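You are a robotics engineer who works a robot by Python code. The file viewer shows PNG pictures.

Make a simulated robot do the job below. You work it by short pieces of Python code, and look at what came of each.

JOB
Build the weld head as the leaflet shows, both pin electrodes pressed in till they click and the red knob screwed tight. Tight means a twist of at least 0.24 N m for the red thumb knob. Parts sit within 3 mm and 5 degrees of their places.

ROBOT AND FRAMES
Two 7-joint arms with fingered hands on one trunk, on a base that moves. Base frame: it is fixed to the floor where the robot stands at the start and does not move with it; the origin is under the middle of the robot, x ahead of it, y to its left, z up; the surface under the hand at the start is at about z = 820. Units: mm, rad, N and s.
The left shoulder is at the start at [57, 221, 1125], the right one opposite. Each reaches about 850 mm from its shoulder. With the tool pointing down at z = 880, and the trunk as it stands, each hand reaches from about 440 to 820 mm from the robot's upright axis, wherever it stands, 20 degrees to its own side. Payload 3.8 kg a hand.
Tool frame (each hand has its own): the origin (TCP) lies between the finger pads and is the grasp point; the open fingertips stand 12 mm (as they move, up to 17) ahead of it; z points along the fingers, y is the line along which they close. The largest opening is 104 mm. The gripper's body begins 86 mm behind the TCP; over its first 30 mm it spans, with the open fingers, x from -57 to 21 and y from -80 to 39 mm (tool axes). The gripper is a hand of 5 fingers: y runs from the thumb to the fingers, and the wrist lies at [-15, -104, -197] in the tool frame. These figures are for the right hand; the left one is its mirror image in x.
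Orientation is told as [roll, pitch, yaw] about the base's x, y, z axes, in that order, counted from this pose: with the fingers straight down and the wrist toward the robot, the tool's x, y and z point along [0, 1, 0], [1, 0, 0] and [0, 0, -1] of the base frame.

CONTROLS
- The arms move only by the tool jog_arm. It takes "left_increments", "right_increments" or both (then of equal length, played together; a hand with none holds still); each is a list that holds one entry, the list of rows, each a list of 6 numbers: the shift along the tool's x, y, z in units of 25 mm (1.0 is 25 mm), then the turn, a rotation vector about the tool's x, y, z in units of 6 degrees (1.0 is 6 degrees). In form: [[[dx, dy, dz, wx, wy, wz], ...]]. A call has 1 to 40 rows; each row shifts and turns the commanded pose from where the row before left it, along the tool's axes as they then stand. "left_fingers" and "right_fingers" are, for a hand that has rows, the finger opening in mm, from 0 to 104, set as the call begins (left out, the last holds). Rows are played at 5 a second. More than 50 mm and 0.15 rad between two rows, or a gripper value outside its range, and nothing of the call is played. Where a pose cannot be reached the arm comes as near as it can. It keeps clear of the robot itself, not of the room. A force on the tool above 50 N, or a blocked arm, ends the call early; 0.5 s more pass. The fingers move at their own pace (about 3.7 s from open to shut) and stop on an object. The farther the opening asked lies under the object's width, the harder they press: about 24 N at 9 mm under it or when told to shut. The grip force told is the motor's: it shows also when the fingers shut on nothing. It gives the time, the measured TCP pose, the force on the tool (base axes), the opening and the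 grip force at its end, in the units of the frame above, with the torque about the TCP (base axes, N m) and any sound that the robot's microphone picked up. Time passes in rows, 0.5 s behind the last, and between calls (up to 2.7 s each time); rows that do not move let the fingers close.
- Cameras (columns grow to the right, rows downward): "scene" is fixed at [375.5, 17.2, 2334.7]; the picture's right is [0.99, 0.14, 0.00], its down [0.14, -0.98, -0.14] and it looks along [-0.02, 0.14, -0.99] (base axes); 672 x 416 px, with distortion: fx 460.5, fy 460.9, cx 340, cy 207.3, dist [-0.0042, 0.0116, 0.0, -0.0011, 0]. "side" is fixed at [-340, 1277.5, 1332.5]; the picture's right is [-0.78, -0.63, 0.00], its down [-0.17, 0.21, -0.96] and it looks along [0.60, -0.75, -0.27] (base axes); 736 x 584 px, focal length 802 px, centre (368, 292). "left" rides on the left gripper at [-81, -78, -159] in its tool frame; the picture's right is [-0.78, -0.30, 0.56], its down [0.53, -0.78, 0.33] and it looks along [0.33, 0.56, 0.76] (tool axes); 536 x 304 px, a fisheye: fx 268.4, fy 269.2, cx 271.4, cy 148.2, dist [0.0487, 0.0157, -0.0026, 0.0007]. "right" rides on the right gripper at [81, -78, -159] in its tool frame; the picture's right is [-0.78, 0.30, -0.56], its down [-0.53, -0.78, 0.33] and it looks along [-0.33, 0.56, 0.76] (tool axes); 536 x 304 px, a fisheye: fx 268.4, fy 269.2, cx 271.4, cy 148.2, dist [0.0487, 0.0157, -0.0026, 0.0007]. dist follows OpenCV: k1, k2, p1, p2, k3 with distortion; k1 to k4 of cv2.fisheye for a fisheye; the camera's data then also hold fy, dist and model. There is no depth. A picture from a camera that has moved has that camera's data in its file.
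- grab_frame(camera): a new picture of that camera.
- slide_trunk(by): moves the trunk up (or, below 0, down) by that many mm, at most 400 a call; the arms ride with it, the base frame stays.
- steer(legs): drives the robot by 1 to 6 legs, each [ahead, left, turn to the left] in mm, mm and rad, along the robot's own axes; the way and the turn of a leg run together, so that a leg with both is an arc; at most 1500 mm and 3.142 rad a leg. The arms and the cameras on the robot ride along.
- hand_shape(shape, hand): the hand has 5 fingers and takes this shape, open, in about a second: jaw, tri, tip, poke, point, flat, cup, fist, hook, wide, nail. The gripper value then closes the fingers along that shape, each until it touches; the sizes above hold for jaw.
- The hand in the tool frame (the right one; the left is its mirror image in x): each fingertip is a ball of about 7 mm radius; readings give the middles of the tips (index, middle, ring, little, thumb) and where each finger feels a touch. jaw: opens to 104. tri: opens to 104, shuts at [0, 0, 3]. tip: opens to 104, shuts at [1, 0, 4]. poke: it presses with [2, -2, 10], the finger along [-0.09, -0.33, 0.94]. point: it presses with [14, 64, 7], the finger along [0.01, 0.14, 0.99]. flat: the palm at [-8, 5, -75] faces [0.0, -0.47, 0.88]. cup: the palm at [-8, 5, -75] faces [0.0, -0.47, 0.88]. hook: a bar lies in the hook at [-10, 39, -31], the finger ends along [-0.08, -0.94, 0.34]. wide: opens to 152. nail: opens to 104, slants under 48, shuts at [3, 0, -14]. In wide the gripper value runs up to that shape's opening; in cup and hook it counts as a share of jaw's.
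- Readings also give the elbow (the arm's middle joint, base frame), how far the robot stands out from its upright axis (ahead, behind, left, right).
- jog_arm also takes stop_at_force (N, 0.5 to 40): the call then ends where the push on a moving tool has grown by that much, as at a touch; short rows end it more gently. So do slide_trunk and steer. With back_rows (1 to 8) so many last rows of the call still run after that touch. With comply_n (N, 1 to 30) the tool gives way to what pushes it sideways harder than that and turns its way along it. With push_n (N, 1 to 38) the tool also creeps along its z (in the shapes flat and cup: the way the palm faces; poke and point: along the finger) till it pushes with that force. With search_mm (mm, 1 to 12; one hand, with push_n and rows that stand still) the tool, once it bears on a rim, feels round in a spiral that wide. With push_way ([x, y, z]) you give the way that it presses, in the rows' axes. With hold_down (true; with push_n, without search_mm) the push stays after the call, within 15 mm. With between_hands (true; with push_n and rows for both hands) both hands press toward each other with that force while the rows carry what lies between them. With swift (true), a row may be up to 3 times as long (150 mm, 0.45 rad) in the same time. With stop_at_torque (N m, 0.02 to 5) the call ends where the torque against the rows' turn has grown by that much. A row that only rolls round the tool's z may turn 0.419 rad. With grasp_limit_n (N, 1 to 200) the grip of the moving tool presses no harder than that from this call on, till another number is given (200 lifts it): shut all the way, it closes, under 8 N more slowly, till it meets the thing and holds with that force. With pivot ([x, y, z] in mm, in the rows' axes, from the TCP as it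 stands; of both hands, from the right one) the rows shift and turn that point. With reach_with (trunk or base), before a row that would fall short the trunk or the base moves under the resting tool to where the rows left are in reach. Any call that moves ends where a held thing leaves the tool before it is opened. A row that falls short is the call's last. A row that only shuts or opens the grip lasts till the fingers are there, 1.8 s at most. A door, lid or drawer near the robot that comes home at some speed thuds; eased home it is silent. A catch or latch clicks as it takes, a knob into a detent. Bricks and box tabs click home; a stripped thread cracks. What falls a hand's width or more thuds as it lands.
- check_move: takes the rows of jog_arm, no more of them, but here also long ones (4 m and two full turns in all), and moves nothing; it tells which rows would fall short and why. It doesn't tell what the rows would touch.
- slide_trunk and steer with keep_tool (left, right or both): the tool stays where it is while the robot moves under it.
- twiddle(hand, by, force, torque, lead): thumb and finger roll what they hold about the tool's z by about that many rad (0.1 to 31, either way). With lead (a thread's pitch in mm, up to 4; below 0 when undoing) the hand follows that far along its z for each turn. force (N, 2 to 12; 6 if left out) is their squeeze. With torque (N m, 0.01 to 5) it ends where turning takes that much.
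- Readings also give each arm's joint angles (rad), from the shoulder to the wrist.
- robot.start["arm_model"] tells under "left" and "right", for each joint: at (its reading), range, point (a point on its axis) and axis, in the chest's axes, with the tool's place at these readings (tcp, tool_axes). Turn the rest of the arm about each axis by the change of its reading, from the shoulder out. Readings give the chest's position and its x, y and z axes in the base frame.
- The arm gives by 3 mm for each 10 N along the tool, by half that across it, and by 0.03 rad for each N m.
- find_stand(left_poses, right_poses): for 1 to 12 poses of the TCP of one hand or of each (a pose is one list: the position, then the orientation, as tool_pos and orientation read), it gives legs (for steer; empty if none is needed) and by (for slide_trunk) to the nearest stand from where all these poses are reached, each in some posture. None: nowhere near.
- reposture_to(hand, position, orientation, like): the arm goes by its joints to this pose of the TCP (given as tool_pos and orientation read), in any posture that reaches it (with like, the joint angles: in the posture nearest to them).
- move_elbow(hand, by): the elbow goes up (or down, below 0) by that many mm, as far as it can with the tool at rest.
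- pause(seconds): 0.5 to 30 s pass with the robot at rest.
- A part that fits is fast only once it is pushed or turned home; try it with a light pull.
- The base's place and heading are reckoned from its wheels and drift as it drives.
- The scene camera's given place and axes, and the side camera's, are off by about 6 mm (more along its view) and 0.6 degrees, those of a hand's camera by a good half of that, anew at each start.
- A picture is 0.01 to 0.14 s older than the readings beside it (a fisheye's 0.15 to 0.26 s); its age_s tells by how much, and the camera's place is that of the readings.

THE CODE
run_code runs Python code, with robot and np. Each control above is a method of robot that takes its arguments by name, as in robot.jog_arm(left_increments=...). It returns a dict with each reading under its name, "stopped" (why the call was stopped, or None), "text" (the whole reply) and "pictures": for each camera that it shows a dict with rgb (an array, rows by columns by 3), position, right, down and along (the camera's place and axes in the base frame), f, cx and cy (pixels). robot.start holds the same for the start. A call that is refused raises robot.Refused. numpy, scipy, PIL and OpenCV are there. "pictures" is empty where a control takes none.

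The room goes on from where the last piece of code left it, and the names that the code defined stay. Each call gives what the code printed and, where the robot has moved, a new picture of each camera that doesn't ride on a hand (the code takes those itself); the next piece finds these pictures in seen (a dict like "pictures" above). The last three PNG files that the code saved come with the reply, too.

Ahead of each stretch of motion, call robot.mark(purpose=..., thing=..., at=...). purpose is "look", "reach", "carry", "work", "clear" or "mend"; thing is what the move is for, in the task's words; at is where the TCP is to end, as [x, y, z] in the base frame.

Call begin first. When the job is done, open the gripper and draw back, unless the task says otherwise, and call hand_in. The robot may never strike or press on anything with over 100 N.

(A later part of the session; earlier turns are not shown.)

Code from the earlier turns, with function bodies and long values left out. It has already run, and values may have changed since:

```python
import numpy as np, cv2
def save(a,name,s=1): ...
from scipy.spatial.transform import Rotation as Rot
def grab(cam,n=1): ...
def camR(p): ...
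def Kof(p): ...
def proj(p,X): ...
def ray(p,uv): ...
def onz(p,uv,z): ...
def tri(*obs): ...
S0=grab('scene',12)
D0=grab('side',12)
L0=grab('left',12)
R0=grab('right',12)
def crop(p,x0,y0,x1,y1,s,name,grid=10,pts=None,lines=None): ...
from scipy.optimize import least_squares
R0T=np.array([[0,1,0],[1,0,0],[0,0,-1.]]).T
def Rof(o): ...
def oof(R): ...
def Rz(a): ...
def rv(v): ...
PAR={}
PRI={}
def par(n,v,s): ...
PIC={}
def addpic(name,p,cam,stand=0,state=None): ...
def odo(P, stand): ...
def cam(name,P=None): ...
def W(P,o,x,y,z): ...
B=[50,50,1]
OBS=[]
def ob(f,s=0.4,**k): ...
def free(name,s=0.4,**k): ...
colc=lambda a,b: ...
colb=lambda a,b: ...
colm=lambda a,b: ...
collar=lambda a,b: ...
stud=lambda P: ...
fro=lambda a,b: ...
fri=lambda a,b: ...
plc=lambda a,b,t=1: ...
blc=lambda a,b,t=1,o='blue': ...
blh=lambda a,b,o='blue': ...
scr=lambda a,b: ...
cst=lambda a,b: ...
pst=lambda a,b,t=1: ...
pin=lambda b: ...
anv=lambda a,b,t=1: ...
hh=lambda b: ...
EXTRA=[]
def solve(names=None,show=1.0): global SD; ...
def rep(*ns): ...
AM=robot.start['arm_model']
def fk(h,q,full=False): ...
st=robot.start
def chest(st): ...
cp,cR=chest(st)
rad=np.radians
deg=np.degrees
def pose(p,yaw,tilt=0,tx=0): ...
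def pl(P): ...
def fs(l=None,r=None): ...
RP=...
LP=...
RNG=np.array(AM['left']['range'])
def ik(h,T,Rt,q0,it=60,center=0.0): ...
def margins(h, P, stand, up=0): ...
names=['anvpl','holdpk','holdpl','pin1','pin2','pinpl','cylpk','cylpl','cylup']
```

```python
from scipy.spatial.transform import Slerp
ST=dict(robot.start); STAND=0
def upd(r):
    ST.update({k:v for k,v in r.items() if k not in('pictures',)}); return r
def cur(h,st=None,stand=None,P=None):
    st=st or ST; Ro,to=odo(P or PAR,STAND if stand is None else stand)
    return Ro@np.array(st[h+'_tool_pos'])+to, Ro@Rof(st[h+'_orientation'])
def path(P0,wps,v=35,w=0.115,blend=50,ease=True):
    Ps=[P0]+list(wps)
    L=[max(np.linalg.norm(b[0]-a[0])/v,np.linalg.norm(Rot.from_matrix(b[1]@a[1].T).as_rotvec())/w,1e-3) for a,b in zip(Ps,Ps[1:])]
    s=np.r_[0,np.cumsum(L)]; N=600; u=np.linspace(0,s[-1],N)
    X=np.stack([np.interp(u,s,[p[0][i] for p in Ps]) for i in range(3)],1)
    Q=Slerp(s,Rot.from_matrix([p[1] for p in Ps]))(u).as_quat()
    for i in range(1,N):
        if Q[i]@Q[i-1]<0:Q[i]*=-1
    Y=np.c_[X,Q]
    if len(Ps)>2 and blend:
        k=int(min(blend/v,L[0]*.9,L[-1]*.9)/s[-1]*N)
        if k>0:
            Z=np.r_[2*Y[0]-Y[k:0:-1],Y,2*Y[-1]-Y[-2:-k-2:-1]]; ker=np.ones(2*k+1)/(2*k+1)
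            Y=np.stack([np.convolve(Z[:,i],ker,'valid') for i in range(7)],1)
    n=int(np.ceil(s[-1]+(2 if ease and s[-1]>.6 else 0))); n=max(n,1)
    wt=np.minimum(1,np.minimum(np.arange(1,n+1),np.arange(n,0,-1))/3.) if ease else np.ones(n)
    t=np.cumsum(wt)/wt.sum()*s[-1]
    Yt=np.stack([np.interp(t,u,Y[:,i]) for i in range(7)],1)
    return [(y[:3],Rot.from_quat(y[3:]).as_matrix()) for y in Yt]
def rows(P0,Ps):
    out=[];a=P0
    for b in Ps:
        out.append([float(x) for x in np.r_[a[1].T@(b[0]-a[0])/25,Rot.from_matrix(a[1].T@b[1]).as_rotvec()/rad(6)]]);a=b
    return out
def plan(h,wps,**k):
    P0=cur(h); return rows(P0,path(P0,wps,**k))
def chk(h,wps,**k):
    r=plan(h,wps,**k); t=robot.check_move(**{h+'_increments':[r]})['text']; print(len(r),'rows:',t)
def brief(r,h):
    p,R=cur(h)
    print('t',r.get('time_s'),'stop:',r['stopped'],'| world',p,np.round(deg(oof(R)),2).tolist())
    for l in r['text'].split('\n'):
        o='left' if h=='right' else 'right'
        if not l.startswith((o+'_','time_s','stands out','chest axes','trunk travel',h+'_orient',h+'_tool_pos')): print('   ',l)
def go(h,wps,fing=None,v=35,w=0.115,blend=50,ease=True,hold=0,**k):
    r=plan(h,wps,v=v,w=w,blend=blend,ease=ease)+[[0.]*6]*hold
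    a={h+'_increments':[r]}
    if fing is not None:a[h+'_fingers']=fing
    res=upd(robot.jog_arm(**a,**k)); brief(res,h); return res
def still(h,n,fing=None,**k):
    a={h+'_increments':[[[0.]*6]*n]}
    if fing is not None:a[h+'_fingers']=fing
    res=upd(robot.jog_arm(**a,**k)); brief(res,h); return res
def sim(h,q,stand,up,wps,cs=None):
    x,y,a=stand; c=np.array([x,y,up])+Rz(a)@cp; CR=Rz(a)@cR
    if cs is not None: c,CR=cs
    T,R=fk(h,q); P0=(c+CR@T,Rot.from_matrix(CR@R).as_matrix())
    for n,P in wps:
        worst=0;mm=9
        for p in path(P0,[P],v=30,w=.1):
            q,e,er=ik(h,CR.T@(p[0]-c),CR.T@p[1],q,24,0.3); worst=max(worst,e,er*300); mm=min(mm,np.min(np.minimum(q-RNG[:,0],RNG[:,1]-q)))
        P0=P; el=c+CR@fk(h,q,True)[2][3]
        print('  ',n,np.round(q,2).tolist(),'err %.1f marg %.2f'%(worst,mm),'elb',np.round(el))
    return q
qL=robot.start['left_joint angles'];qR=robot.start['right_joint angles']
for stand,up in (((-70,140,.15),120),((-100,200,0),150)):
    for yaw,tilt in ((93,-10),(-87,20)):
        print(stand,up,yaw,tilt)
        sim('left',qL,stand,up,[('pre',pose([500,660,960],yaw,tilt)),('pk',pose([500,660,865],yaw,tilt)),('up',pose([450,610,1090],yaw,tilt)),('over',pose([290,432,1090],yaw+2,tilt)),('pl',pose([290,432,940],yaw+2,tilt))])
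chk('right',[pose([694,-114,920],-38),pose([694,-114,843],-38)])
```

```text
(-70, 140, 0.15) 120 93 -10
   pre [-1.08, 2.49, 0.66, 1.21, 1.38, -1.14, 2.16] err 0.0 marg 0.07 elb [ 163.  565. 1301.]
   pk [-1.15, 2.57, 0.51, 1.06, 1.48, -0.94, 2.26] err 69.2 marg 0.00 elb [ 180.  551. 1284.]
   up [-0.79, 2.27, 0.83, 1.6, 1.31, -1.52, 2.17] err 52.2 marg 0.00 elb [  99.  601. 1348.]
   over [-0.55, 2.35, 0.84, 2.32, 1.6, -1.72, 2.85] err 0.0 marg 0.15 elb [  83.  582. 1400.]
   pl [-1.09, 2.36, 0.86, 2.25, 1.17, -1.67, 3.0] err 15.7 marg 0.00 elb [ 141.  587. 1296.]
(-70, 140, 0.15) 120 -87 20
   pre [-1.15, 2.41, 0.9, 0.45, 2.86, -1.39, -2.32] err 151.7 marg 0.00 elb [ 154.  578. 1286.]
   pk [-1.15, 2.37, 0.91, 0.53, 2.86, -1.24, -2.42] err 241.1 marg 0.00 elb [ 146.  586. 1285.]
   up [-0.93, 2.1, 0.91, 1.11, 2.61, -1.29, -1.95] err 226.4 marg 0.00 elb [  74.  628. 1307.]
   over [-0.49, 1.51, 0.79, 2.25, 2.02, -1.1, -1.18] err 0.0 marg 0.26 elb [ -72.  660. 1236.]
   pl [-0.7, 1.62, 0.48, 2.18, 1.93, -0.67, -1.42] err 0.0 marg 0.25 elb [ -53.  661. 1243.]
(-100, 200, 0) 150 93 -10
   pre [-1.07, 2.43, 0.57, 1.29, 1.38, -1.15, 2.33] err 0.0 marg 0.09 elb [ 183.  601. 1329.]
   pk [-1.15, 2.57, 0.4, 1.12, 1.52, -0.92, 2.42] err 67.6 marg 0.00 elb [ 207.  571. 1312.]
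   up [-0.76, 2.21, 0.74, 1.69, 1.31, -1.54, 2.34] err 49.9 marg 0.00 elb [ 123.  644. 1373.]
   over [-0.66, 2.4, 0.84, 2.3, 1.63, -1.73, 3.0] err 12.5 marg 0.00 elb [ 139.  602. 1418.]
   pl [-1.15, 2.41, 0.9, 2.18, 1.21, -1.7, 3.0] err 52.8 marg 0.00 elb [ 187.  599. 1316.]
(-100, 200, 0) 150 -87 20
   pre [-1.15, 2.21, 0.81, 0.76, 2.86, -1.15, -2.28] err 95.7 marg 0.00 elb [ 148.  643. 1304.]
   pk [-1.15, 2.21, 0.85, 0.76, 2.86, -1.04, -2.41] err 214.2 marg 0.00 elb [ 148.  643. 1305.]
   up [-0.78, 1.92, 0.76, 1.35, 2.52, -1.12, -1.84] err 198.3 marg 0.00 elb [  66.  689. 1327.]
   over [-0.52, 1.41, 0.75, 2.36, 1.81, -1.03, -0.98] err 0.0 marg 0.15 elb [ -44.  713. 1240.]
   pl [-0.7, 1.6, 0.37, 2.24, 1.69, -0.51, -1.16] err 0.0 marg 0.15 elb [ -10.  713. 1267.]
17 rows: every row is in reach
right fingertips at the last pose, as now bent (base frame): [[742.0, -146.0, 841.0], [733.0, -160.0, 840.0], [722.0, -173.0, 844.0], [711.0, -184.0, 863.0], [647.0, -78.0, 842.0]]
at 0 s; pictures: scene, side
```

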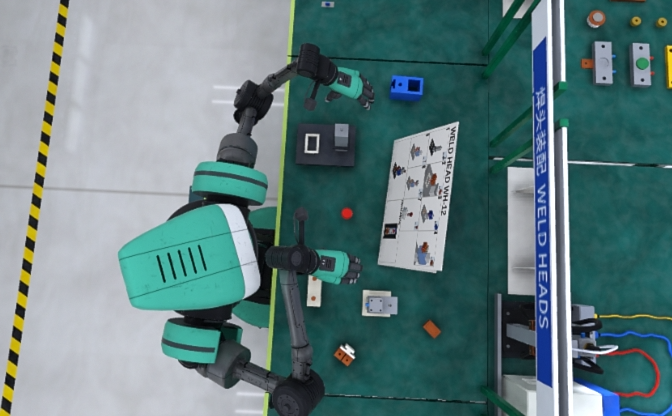

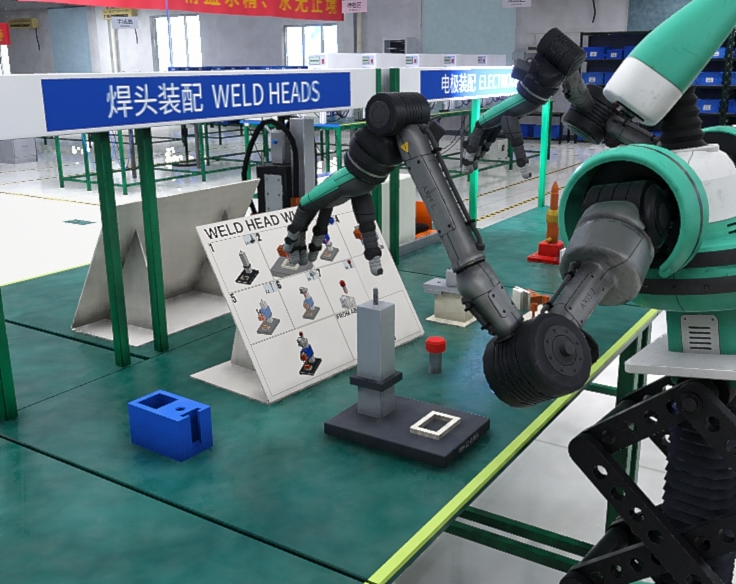

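```python
def decomp3(a,R):
    # R = rot(a0,t0) rot(a1,t1) rot(a2,t2): both solutions
    a0,a1,a2=a; d=a0@R@a2
    A=a0@(a2-a1*(a1@a2));Bc=a0@np.cross(a1,a2);C=d-(a0@a1)*(a1@a2)
    ph=np.arctan2(Bc,A);ac=np.arccos(np.clip(C/np.hypot(A,Bc),-1,1));out=[]
    def ang(ax,u,v):
        u=u-ax*(ax@u);v=v-ax*(ax@v);return np.arctan2(ax@np.cross(u,v),u@v)
    for t1 in(ph+ac,ph-ac):
        t0=ang(a0,rv(a1*t1)@a2,R@a2); R2=(rv(a0*t0)@rv(a1*t1)).T@R
        out.append(np.array([t0,t1,ang(a2,a1,R2@a1)]))
    return out
wrap=lambda a:(a+np.pi)%(2*np.pi)-np.pi
def ikall(h,T,Rt,phs):
    m=AM[h];at=np.array(m['at']);ax=np.array(m['axis']);ax/=np.linalg.norm(ax,axis=1)[:,None];pt=np.array(m['point']);s=1 if h=='left' else -1
    sh,e0,w0=pt[1],pt[3],pt[5];l1=np.linalg.norm(e0-sh);l2=np.linalg.norm(w0-e0)
    w=T+Rt@np.array([15.1*s,-104.4,-197.2]);d=np.linalg.norm(w-sh)
    if d>l1+l2-2:return d,[]
    b0=np.arccos((e0-sh)@(w0-e0)/l1/l2);b=np.arccos(np.clip((d*d-l1*l1-l2*l2)/2/l1/l2,-1,1));q4=at[3]+b-b0
    R4=rv(ax[3]*(q4-at[3]));w1=e0+R4@(w0-e0)
    u=(w-sh)/d;l=(l1*l1-l2*l2+d*d)/2/d;r=np.sqrt(max(l1*l1-l*l,0))
    dn=np.array([0,0,-1.]);dn-=u*(dn@u);dn/=np.linalg.norm(dn);out=np.cross(u,dn)*s;res=[]
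    for ph in phs:
        e=sh+u*l+r*(np.cos(rad(ph))*dn+np.sin(rad(ph))*out)
        Rs=Rot.align_vectors([e-sh,w-sh],[e0-sh,w1-sh])[0].as_matrix()
        qs=min([wrap(t+at[:3]) for t in decomp3(ax[:3],Rs)],key=lambda q:abs(q[1]))
        Rw=(Rs@R4).T@Rt@np.array(m['tool_axes'])
        qw=[wrap(t+at[4:]) for t in decomp3(ax[4:],Rw)]
        qw=min(qw,key=lambda q:q[1]*s)
        q=np.r_[qs,q4,qw];res.append((ph,q,np.min(np.minimum(q-RNG[:,0],RNG[:,1]-q)),e))
    return d,res
def feas(h,n,P,stand=None,up=0,cs=None):
    if cs is None:
        x,y,a=stand; c=np.array([x,y,up])+Rz(a)@cp; CR=Rz(a)@cR
    else: c,CR=cs
    d,res=ikall(h,CR.T@(P[0]-c),CR.T@P[1],range(-20,161,10))
    ok=[r for r in res if r[2]>0.02]
    if not ok: print('  ',h[0],n,int(d),'NONE',np.round(max(res,key=lambda r:r[2])[1],2).tolist() if res else '');return
    b=max(ok,key=lambda r:r[2])
    print('  ',h[0],n,int(d),'swivel',ok[0][0],ok[-1][0],'best',b[0],round(b[2],2),np.round(b[1],2).tolist(),'elbow(chest)',np.round(b[3]))
for stand,up in (((-60,140,.2),120),((-80,220,0),100)):
    print(stand,up)
    for n,P in zip(names,RP): feas('right',n,P,stand,up)
    for yaw,tilt in ((93,-10),(-87,20)):
        for n,P in [('pk',pose([500,660,865],yaw,tilt)),('over',pose([290,432,1090],yaw+2,tilt)),('pl',pose([290,432,940],yaw+2,tilt))]: feas('left',n+str(yaw),P,stand,up)
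    feas('left','knob',LP[3],stand,up);feas('left','knobpl',LP[4],stand,up)
for yaw,tilt in ((93,-10),(-87,20)):
    o=np.array([80,-220,-100])
    chk('left',[pose(o+[500,660,960],yaw,tilt),pose(o+[500,660,865],yaw,tilt),pose(o+[450,610,1090],yaw,tilt),pose(o+[290,432,1090],yaw,tilt),pose(o+[290,432,940],yaw,tilt)],v=48,w=.14,blend=0,ease=False)
```

```text
(-60, 140, 0.2) 120
   r anvpl 483 swivel 10 150 best 120 0.28 [1.73, -0.12, -2.13, 1.56, -1.91, 0.4, -2.66] elbow(chest) [ 326. -162.   29.]
   r holdpk 567 swivel 60 130 best 110 0.42 [1.53, 1.1, -1.95, 1.04, -0.98, 1.58, 0.54] elbow(chest) [ 197. -469.  -17.]
   r holdpl 446 swivel 10 160 best 120 0.21 [1.97, -0.01, -1.92, 1.74, -1.61, 0.57, -2.79] elbow(chest) [ 313. -192.  104.]
   r pin1 263 swivel -10 90 best -10 0.05 [-0.19, -0.24, 0.37, 2.47, -2.65, 1.72, 2.18] elbow(chest) [  14. -161. -286.]
   r pin2 281 swivel -20 80 best -10 0.11 [-0.07, -0.24, 0.61, 2.4, -2.55, 1.85, 2.04] elbow(chest) [  45. -168. -288.]
   r pinpl 423 swivel 50 160 best 90 0.34 [1.58, -0.06, -1.56, 1.84, -2.33, 1.41, -1.89] elbow(chest) [ 329. -174.    3.]
   r cylpk 513 swivel 10 120 best 90 0.86 [1.38, 1.13, -1.47, 1.4, -1.02, 1.14, 1.73] elbow(chest) [ 189. -473.  -26.]
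   r cylpl 474 swivel 20 160 best 150 0.26 [2.38, -0.15, -2.2, 1.61, -0.51, 0.35, 2.73] elbow(chest) [ 249. -155.  195.]
   r cylup 479 swivel 30 160 best 150 0.27 [2.5, -0.08, -2.1, 1.58, -0.45, 0.52, 2.73] elbow(chest) [ 225. -173.  223.]
   l pk93 569 swivel -20 130 best 100 0.75 [1.49, 0.68, -1.76, 1.02, 0.88, -1.26, 2.1] elbow(chest) [284. 381. -24.]
   l over93 304 swivel 110 140 best 130 0.16 [2.64, 0.7, -2.33, 2.32, 1.64, -1.65, 2.85] elbow(chest) [173. 392. 199.]
   l pl93 322 swivel -20 100 best -10 0.08 [0.08, -0.2, -0.28, 2.25, -0.97, -1.93, 1.27] elbow(chest) [  92.  154. -281.]
   l pk-87 656 NONE 
   l over-87 322 swivel 30 80 best 40 0.26 [0.43, 0.84, 0.12, 2.25, 1.6, -1.7, -1.03] elbow(chest) [ 148.  440. -162.]
   l pl-87 340 swivel 10 90 best 30 0.33 [0.08, 0.53, 0.14, 2.18, 1.23, -1.64, -1.41] elbow(chest) [  88.  373. -246.]
   l knob 392 swivel -20 140 best 20 0.54 [0.32, 0.17, -0.66, 1.97, 0.13, -1.35, 0.19] elbow(chest) [ 155.  253. -268.]
   l knobpl 308 swivel 30 90 best 40 0.21 [0.59, 0.78, -0.04, 2.3, 1.1, -1.74, 0.17] elbow(chest) [ 181.  426. -156.]
(-80, 220, 0) 100
   r anvpl 459 swivel 0 150 best 30 0.35 [0.61, -0.04, -1.06, 1.68, -2.45, 1.34, 2.65] elbow(chest) [ 217. -184. -230.]
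   r holdpk 640 NONE 
   r holdpl 427 swivel 10 160 best 150 0.26 [2.4, -0.14, -2.17, 1.82, -0.5, 0.24, 2.61] elbow(chest) [ 245. -155.  199.]
   r pin1 320 swivel -20 90 best 10 0.26 [0.01, 0.18, 0.28, 2.26, -2.36, 1.72, 2.35] elbow(chest) [  72. -281. -285.]
   r pin2 347 swivel -10 90 best 30 0.36 [-0.06, 0.52, 0.34, 2.15, -2.06, 1.54, 2.4] elbow(chest) [  52. -374. -250.]
   r pinpl 389 swivel 40 160 best 100 0.43 [1.75, 0.02, -1.61, 1.99, -2.16, 1.26, -1.95] elbow(chest) [ 328. -199.   52.]
   r cylpk 583 swivel 0 130 best 100 0.68 [1.64, 0.76, -1.79, 0.91, -0.78, 1.32, 1.45] elbow(chest) [ 272. -401.    9.]
   r cylpl 464 swivel 20 160 best 140 0.36 [2.31, -0.04, -2.06, 1.65, -0.62, 0.49, 2.63] elbow(chest) [ 263. -183.  187.]
   r cylup 472 swivel 30 160 best 140 0.37 [2.42, 0.01, -1.96, 1.61, -0.54, 0.65, 2.63] elbow(chest) [ 241. -197.  213.]
   l pk93 520 swivel -20 130 best 100 0.58 [1.55, 0.93, -1.8, 1.36, 0.89, -1.43, 2.31] elbow(chest) [238. 437. -11.]
   l over93 302 swivel 150 150 best 150 0.05 [2.92, 0.45, -2.5, 2.32, 1.99, -1.48, 2.94] elbow(chest) [123. 331. 259.]
   l pl93 312 swivel -20 -20 best -20 0.03 [0.04, -0.38, -0.3, 2.29, -1.22, -1.96, 1.31] elbow(chest) [  79.  105. -267.]
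   l pk-87 589 swivel -20 110 best 70 0.74 [1.05, 0.96, -0.88, 0.85, 1.96, -1.26, -2.03] elbow(chest) [211. 447. -76.]
   l over-87 272 swivel 30 80 best 30 0.08 [0.41, 0.69, 0.25, 2.44, 1.48, -1.84, -0.77] elbow(chest) [ 153.  412. -192.]
   l pl-87 283 swivel 0 90 best 10 0.12 [0.01, 0.18, 0.29, 2.4, 0.96, -1.85, -1.34] elbow(chest) [  72.  282. -285.]
   l knob 390 swivel -10 150 best 20 0.53 [0.37, 0.14, -0.67, 1.98, 0.02, -1.44, 0.38] elbow(chest) [ 167.  244. -263.]
   l knobpl 269 swivel 40 90 best 40 0.07 [0.59, 0.79, 0.01, 2.44, 1.04, -1.87, 0.41] elbow(chest) [ 180.  428. -154.]
27 rows: left hand would fall short: row 25, 26, 27 (row 25: joint 2, 7 at its end (1 is at the shoulder); short by 25.0 mm and 0.017 rad; another posture of the arm reaches the last pose; with reach_with the robot looks for a place from which the rows are in reach)
left fingertips at the last pose, as now bent (base frame): [[373.0, 270.0, 839.0], [357.0, 270.0, 835.0], [339.0, 270.0, 836.0], [321.0, 266.0, 852.0], [373.0, 153.0, 839.0]]
27 rows: every row is in reach
left fingertips at the last pose, as now bent (base frame): [[367.0, 154.0, 836.0], [384.0, 154.0, 841.0], [398.0, 153.0, 850.0], [406.0, 157.0, 873.0], [367.0, 271.0, 839.0]]
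at 0 s; pictures: scene, side
```

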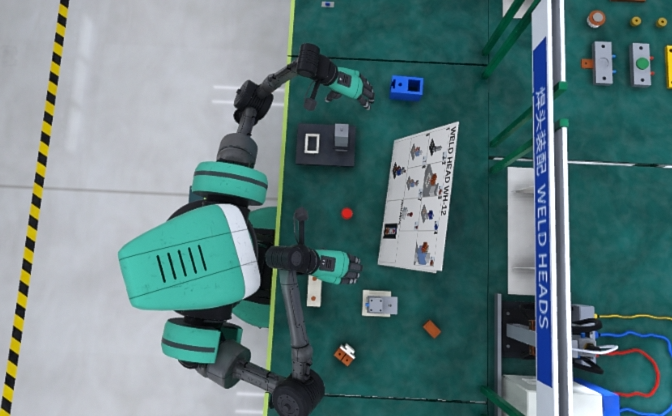

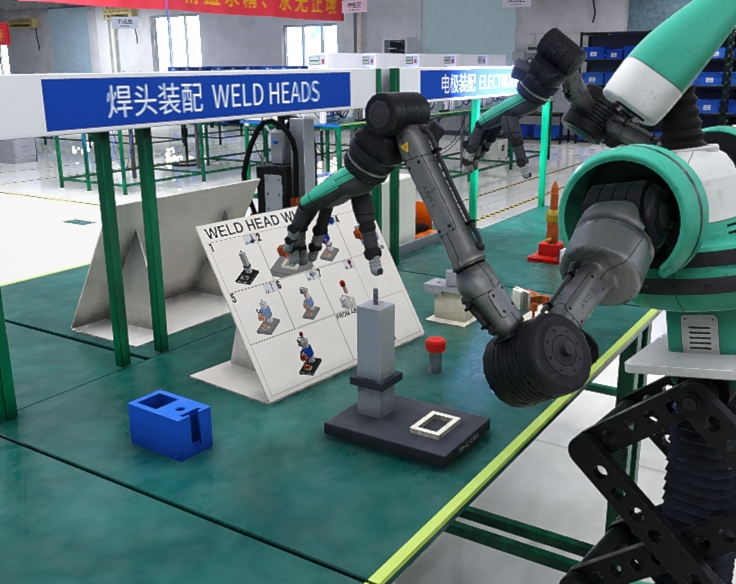

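```python
o=np.array([80,-220,-100])
chk('right',[pose([694,-114,900],-38),pose([520,-100,900],10),pose(o+[228,300,1000],80),pose(o+[228,426,920],95.4),pose(o+[228,426,860],95.4)],v=48,w=.14,blend=0,ease=False)
robot.mark(purpose='reach',thing='copper anvil block',at=[694,-114,843])
r=upd(robot.hand_shape(shape='tri',hand='right')); brief(r,'right')
r=go('right',[pose([660,-105,980],-34),pose([694,-114,905],-38)],fing=76)
def snap(name,c,n=4):
    p=grab(c,n); addpic(name,p,c,STAND,dict(ST)); return p
R1=snap('R1','right'); crop(R1,0,0,536,304,3,'a.png',20)
```

```text
29 rows: every row is in reach
right fingertips at the last pose, as now bent (base frame): [[297.0, 263.0, 758.0], [314.0, 266.0, 757.0], [331.0, 267.0, 761.0], [346.0, 267.0, 780.0], [314.0, 147.0, 759.0]]
t 0.9 stop: None | world [ 362.5   43.  1147.6] [-0.0, 0.06, 0.11]
    right_wrist_force: [-0.6, -0.3, -0.2]
    right_wrist_torque: [-0.01, 0.05, -0.03]
    right_grip_width: 102.2
    right_gripper_force: 0.1
    right_shape: tri
    right_fingertips: [[9.3, 58.5, 3.1], [-8.5, 59.1, 4.4], [-24.8, -7.9, -49.3], [-35.8, -8.1, -55.9], [0.5, -58.8, 1.6]]
    right_joint angles: [2.066, 0.269, -1.134, 1.99, -1.726, 2.005, -1.522]
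    right_elbow: [327.0, -274.2, 1232.6]
    robot x, y, heading: [0.1, 1.5, 0.0]
    chest position: [17.5, 0.8, 1132.0]
t 4.4 stop: None | world [ 694.8 -116.6  906.4] [0.17, 0.06, -37.93]
    right_wrist_force: [0.5, -0.4, -0.3]
    right_wrist_torque: [0.01, 0.02, 0.01]
    right_grip_width: 78.2
    right_gripper_force: 0.0
    right_shape: tri
    right_fingertips: [[10.0, 45.6, 4.0], [-9.5, 45.7, 3.8], [-24.5, -6.9, -55.8], [-36.9, -8.1, -60.9], [-0.1, -46.8, 3.4]]
    right_joint angles: [1.813, 0.264, -1.778, 1.045, -2.061, 1.382, -1.607]
    right_elbow: [346.3, -271.8, 1141.0]
    right joints allow a turn about the tool's z of: [0.524, -1.047]
    robot x, y, heading: [0.1, 1.5, 0.0]
    chest position: [18.7, 0.2, 1130.9]
at 4 s; pictures: scene, side, a.png
```

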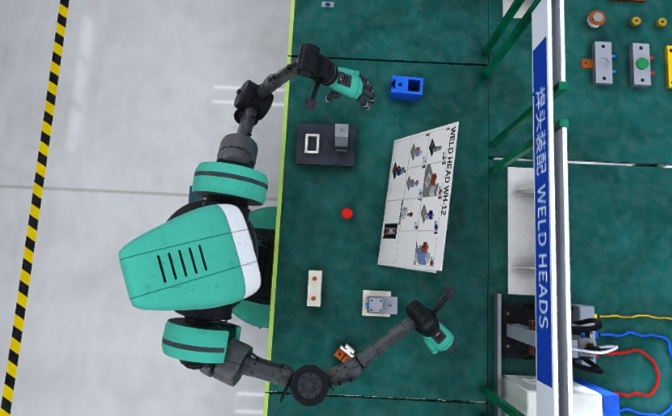

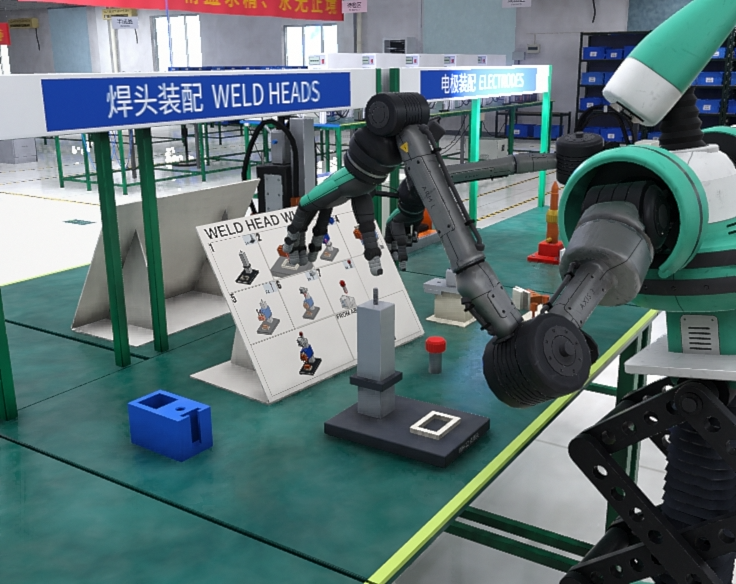

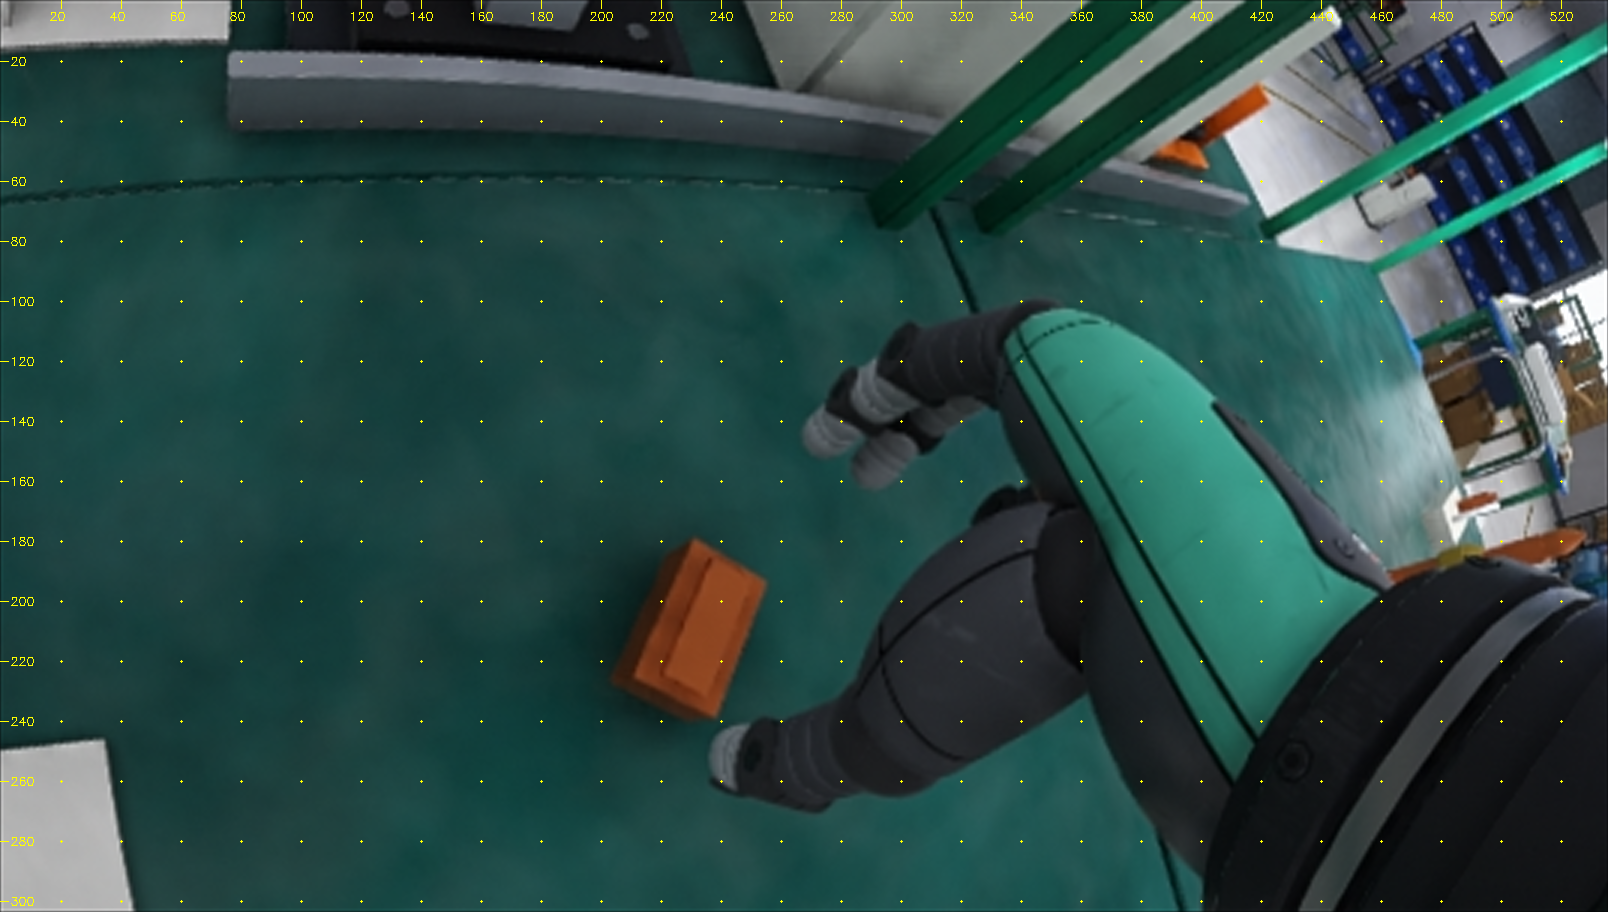

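```python
def tips(name,h=None):
    e=PIC[name];h=h or e['cam'];p,R=cur(h,e['state'],e['stand']);return p+np.array(e['state'][h+'_fingertips'])@R.T
def bright(p,g=0.6):
    return (255*(p['rgb']/255.)**g).astype(np.uint8)
pts=proj(cam('R1'),[anv(a,b,t)(PAR) for a in(-1,1) for b in(-1,1) for t in(0,1)]+list(tips('R1')))
print(pts)
crop(bright(R1),190,125,320,275,8,'a.png',10,pts)
```

```text
[[228.2 243.8]
 [237.1 243.1]
 [200.8 230.2]
 [208.1 228.5]
 [245.3 199.8]
 [254.7 196.3]
 [220.6 185.5]
 [228.7 181. ]
 [277.3 144.9]
 [295.  157. ]
 [350.5 207.2]
 [368.7 215.7]
 [250.2 256.8]]
at 4 s; pictures: a.png
```

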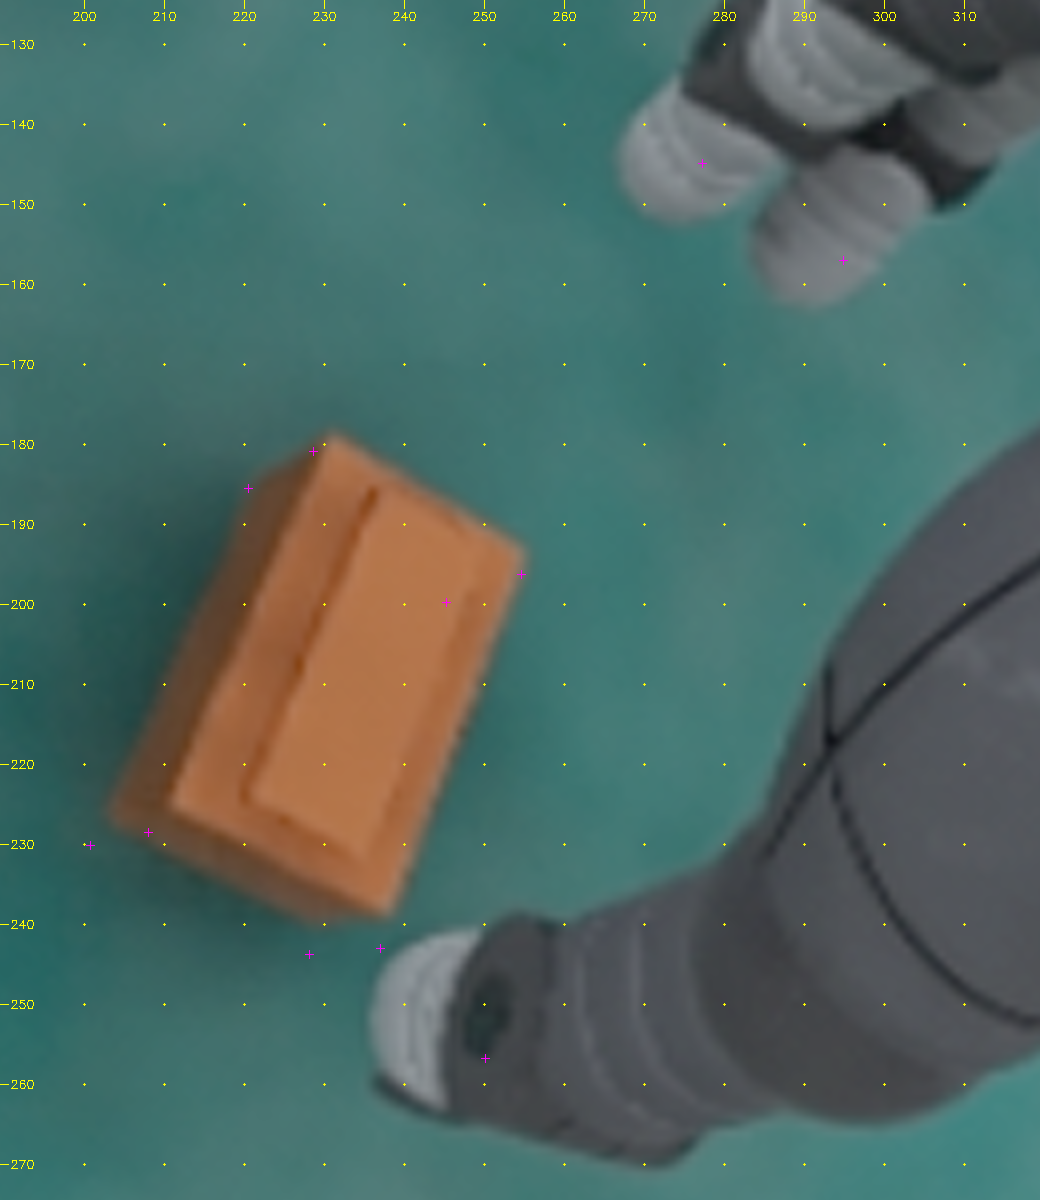

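```python
ob(anv(1,1),R1=(231,178.2));ob(anv(1,-1),R1=(255.5,193.2));ob(anv(-1,-1),R1=(238.3,239.2));ob(anv(-1,1),R1=(210.6,225.3));ob(anv(-1,1,0),.6,R1=(202.5,227));ob(anv(1,1,0),.8,R1=(222,183.3))
def tipob(name,i,uv,s=1.2):
    e=PIC[name];h=e['cam']
    def f(P):
        p,R=cur(h,e['state'],e['stand'],P);return p+R@np.array(e['state'][h+'_fingertips'][i])
    ob(f,s,**{name:uv})
tipob('R1',0,(275.2,144));tipob('R1',1,(291.6,154.8));tipob('R1',4,(246.5,252.5),1.8)
solve(show=1.3); rep('c_right','zt','anv','anvd','base','frame','cyl','hold')
```

```text
chi2 156.2 n 336
  res R1 [246.5 252.5] [0.8 1.4]
c_right [-0.034  0.624 -7.146  0.002 -0.002  0.   ] +- [0.856 0.907 1.59  0.003 0.002 0.002]
zt [820.119] +- [1.637]
anv [ 694.511 -118.033   -0.658] +- [0.648 1.097 0.007]
anvd [25.318 15.116 21.609] +- [0.254 0.226 1.164]
base [325.416 434.234   0.094] +- [1.319 1.451 0.003]
frame [-98.772  23.106  33.169  15.557  25.235  26.433] +- [0.413 0.202 0.234 0.267 0.269 0.585]
cyl [501.008 -65.025   0.09 ] +- [1.008 1.045 0.008]
hold [ 427.848 -240.189    1.033] +- [1.193 1.488 0.025]
at 4 s; pictures: none, as the robot has not moved
```

```python
robot.mark(purpose='reach',thing='copper anvil block',at=[694.5,-118,840.5])
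r=go('right',[pose([694.5,-118,840.5],-37.7)],fing=64,v=20)
r=still('right',3,fing=40)
R2=snap('R2','right'); 
pts=proj(cam('R2'),[anv(a,b,t)(PAR) for a in(-1,1) for b in(-1,1) for t in(0,1)]+list(tips('R2')))
crop(bright(R2),200,125,330,275,7,'a.png',10,pts)
```

```text
t 6.0 stop: None | world [ 693.8 -116.4  839.3] [-0.17, -0.17, -38.04]
    right_wrist_force: [0.2, 0.9, -0.5]
    right_wrist_torque: [0.0, -0.01, 0.02]
    right_grip_width: 64.0
    right_gripper_force: 0.1
    right_shape: tri
    right_fingertips: [[8.6, 39.5, 3.7], [-9.4, 38.5, 3.5], [-24.5, -6.9, -55.8], [-36.2, -8.0, -61.8], [0.7, -39.1, 3.5]]
    right_joint angles: [1.712, 0.23, -1.827, 0.993, -2.117, 1.295, -1.552]
    right_elbow: [351.9, -258.9, 1111.5]
    right joints allow a turn about the tool's z of: [0.524, -1.047]
    robot x, y, heading: [0.1, 1.5, 0.0]
    chest position: [18.7, 0.3, 1130.9]
t 7.7 stop: None | world [ 694.1 -116.5  839.3] [-0.17, -0.17, -38.04]
    right_wrist_force: [-1.5, -0.1, -0.4]
    right_mean force: [0.08, 0.09, 0.02]
    right_wrist_torque: [-0.03, -0.02, -0.03]
    right_grip_width: 39.3
    right_gripper_force: 0.1
    right_shape: tri
    right_fingertips: [[9.0, 26.5, 3.4], [-8.4, 27.1, 4.0], [-24.9, -7.2, -55.1], [-36.4, -8.7, -60.9], [0.2, -28.0, 3.2]]
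    right_joint angles: [1.712, 0.23, -1.827, 0.991, -2.117, 1.293, -1.552]
    right_elbow: [351.9, -258.9, 1111.5]
    right joints allow a turn about the tool's z of: [0.524, -1.047]
    robot x, y, heading: [0.1, 1.5, 0.0]
    chest position: [18.7, 0.3, 1130.9]
at 8 s; pictures: scene, side, a.png
```

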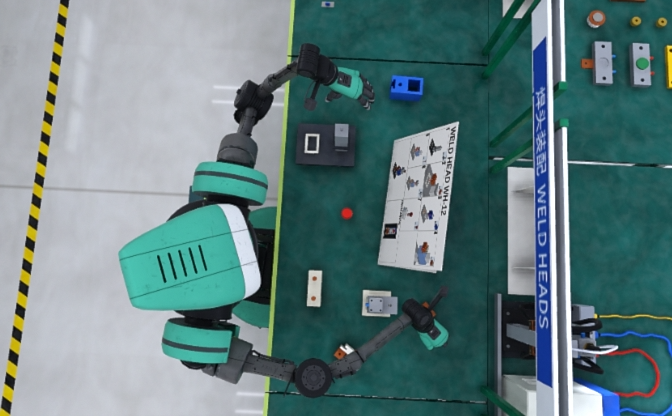

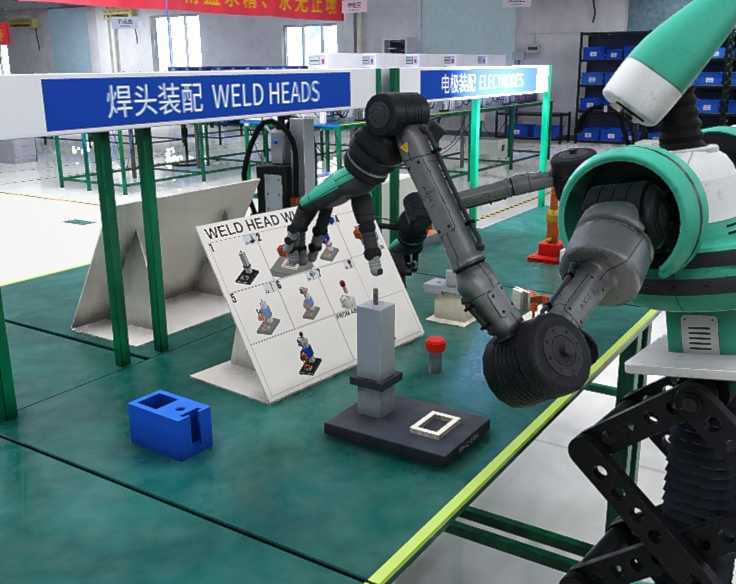

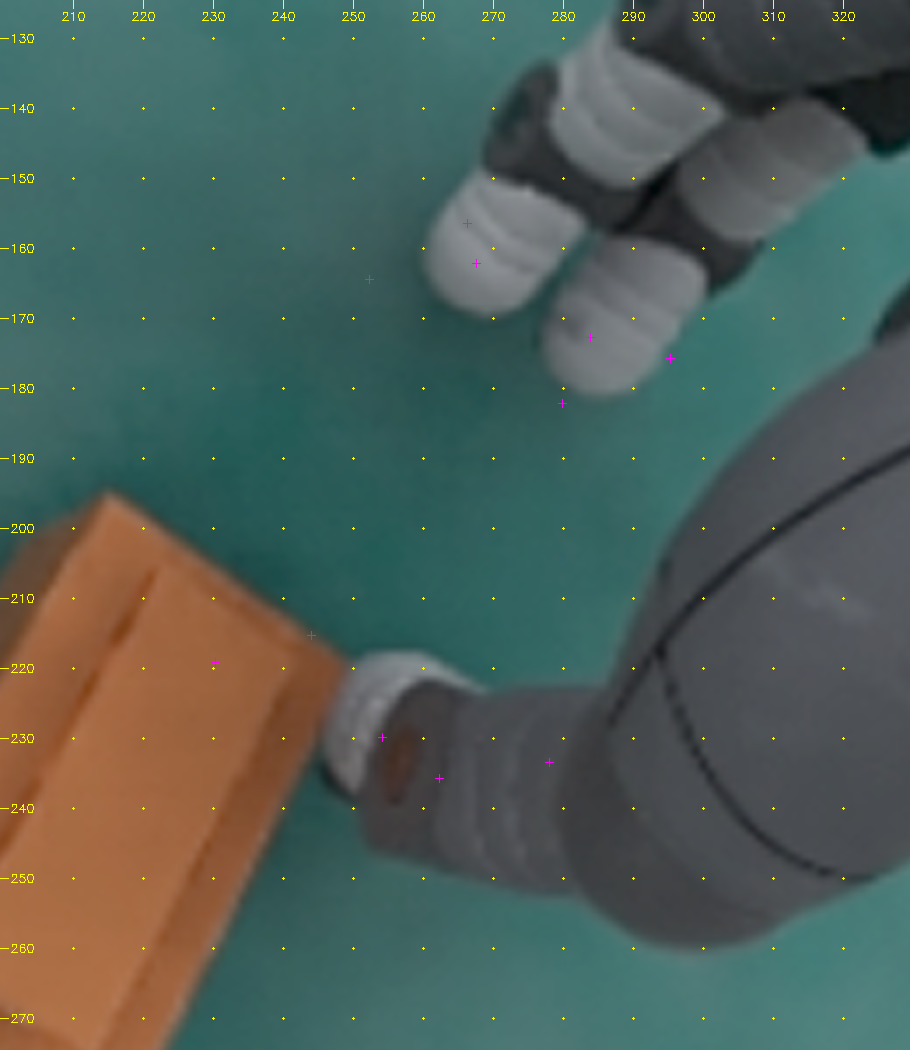

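```python
crop(bright(R2),0,0,536,304,3,'a.png',20,pts)
S1=grab('scene',8);D1=grab('side',8)
crop(S1,370,260,490,380,8,'b.png',10)
crop(D1,360,200,480,330,8,'c.png',10)
for z in (835,842,850,870):
    print(z,onz(cam('R2'),[(215,194.5),(250,219)],z).tolist(),onz(cam('R1'),[(231,178.2),(255.5,193.2)],z))
print(R1['position'],R2['position'],R2['age_s'])
```

```text
835 [[701.9678182299529, -75.84670943087168, 835.0], [680.3849845309571, -98.4810086901304, 835.0]] [[ 725.1 -125.3  835. ]
 [ 705.9 -149.5  835. ]]
842 [[701.0447357125378, -72.64924030508475, 842.0], [680.3585899919306, -94.3431670290184, 842.0]] [[ 723.8 -121.6  842. ]
 [ 705.2 -145.1  842. ]]
850 [[699.9897842640634, -68.99498987561395, 850.0], [680.3284248044715, -89.6142051306047, 850.0]] [[ 722.3 -117.4  850. ]
 [ 704.3 -140.   850. ]]
870 [[697.3524056428776, -59.859363801936965, 870.0], [680.253011835824, -77.79180038457045, 870.0]] [[ 718.5 -106.7  870. ]
 [ 702.2 -127.4  870. ]]
[ 682.7   -4.  1066.5] [682.   -3.3 998.3] 0.182
at 8 s; pictures: a.png, b.png, c.png
```

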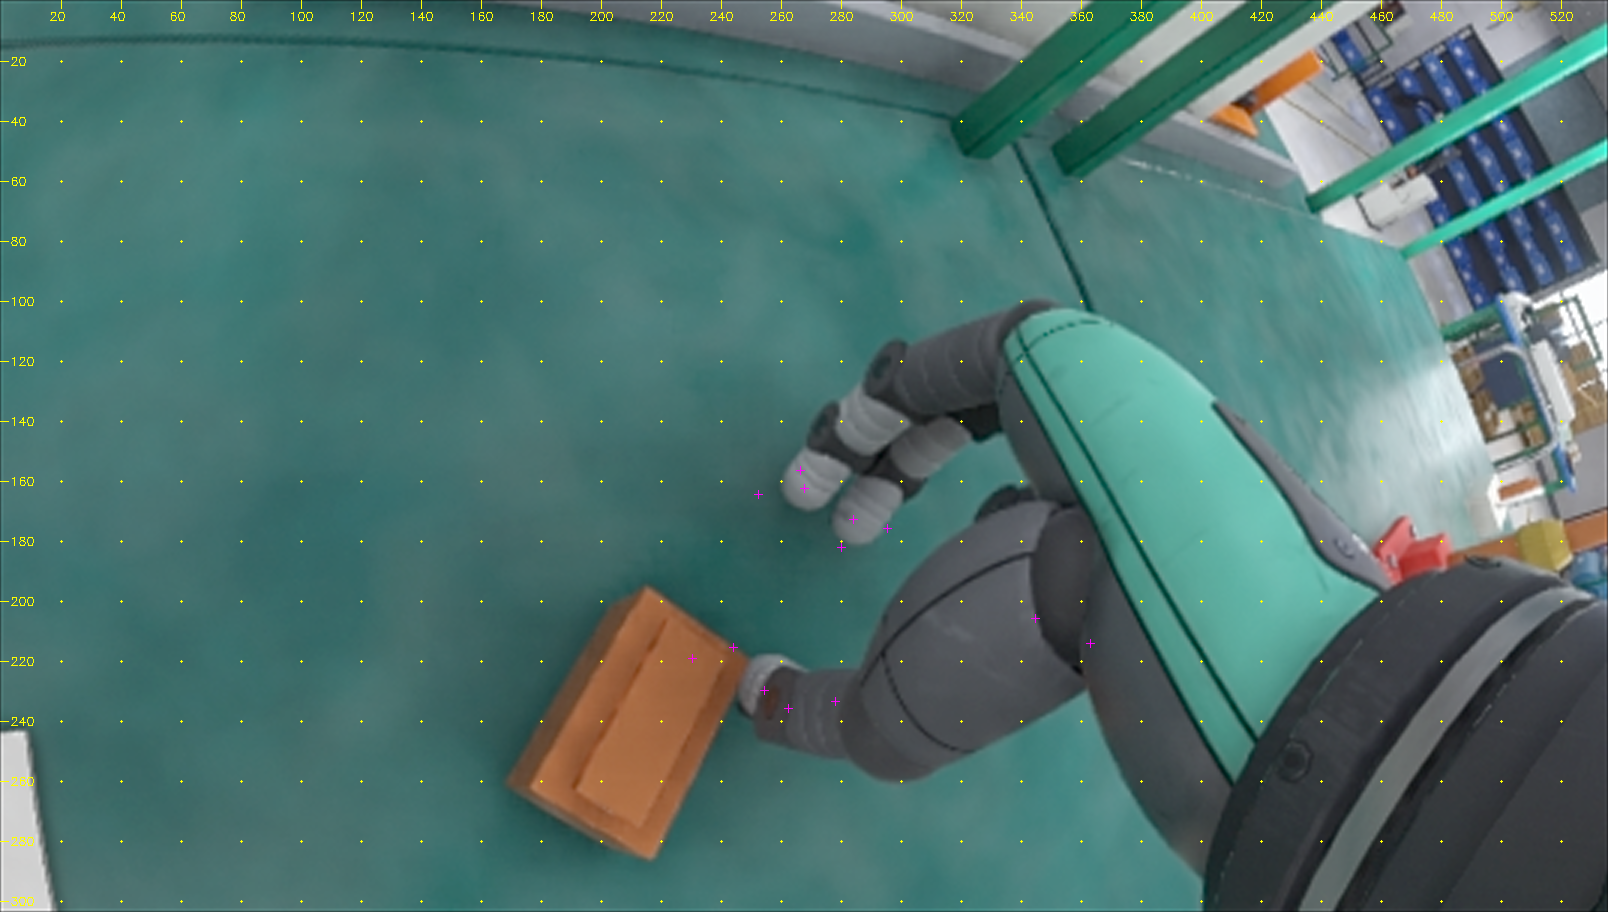

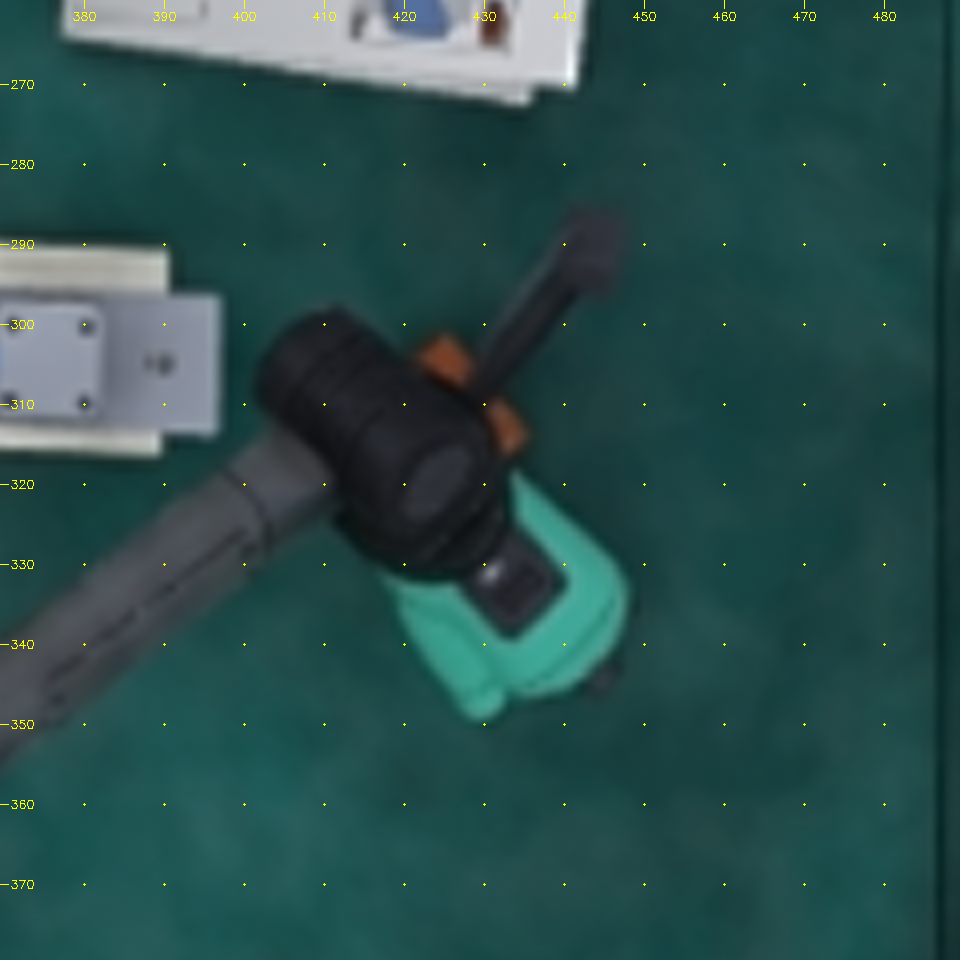

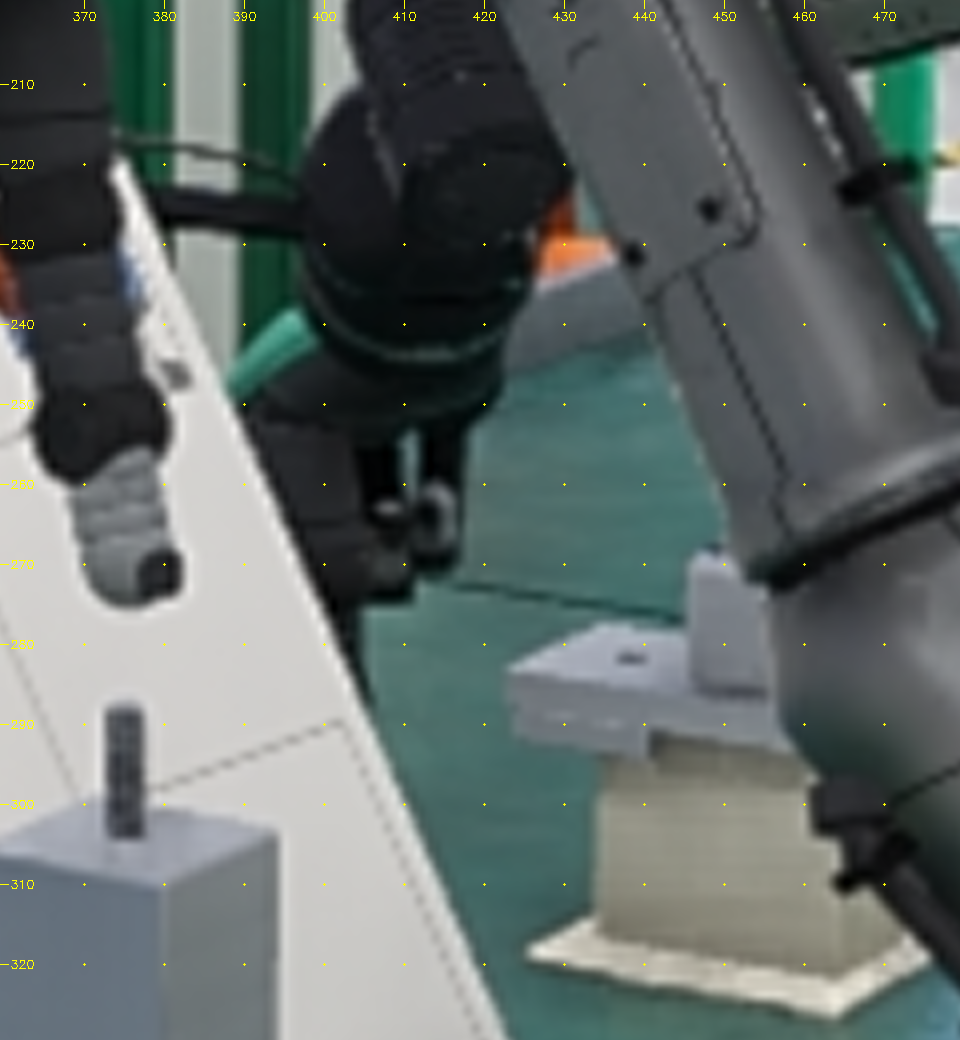

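```python
crop(bright(R2),160,185,270,295,9,'a.png',10)
print('cam body',onz(cam('S0'),[(443.5,291)],1008),'wrist tip',onz(cam('S0'),[(412,298),(402,308)],1050))
X=onz(cam('R2'),[(215,194.5),(250,219),(217.7,286.3),(176,262)],841.7);print(X,X.mean(0))
def dleaf(X):
    a=PAR['lf_br'];u=PAR['lf_bl']-a;v=PAR['lf_tr']-a;X=np.atleast_2d(X)-a
    s=np.clip(X@u/(u@u),0,1);t=np.clip(X@v/(v@v),0,1);return np.linalg.norm(X-np.outer(s,u)-np.outer(t,v),axis=1)
p,R=cur('right')
HB=np.array([[84,-84,-168],[35,-80,-165],[-15,-104,-197],[-15,-125,-225],[10,-125,-215]])
print(p+HB@R.T)
for z in (840,865):
    P=pose([672,-66,z],-43.6);print(dleaf(P[0]+HB@P[1].T))
```

```text
cam body [[ 680.6    4.9 1008. ]] wrist tip [[ 587.1  -25.9 1050. ]
 [ 563.1  -56.5 1050. ]]
[[701.1 -72.8 841.7]
 [680.4 -94.5 841.7]
 [643.8 -60.  841.7]
 [664.9 -38.1 841.7]] [672.5 -66.4 841.7]
[[ 679.6    2.1 1006.8]
 [ 652.6  -38.9 1004. ]
 [ 602.9  -63.4 1036. ]
 [ 586.3  -50.3 1064. ]
 [ 601.7  -30.7 1053.9]]
[53.1 52.3 72.1 78.2 51.3]
[40.4 46.7 78.7 88.4 61.8]
at 8 s; pictures: a.png
```

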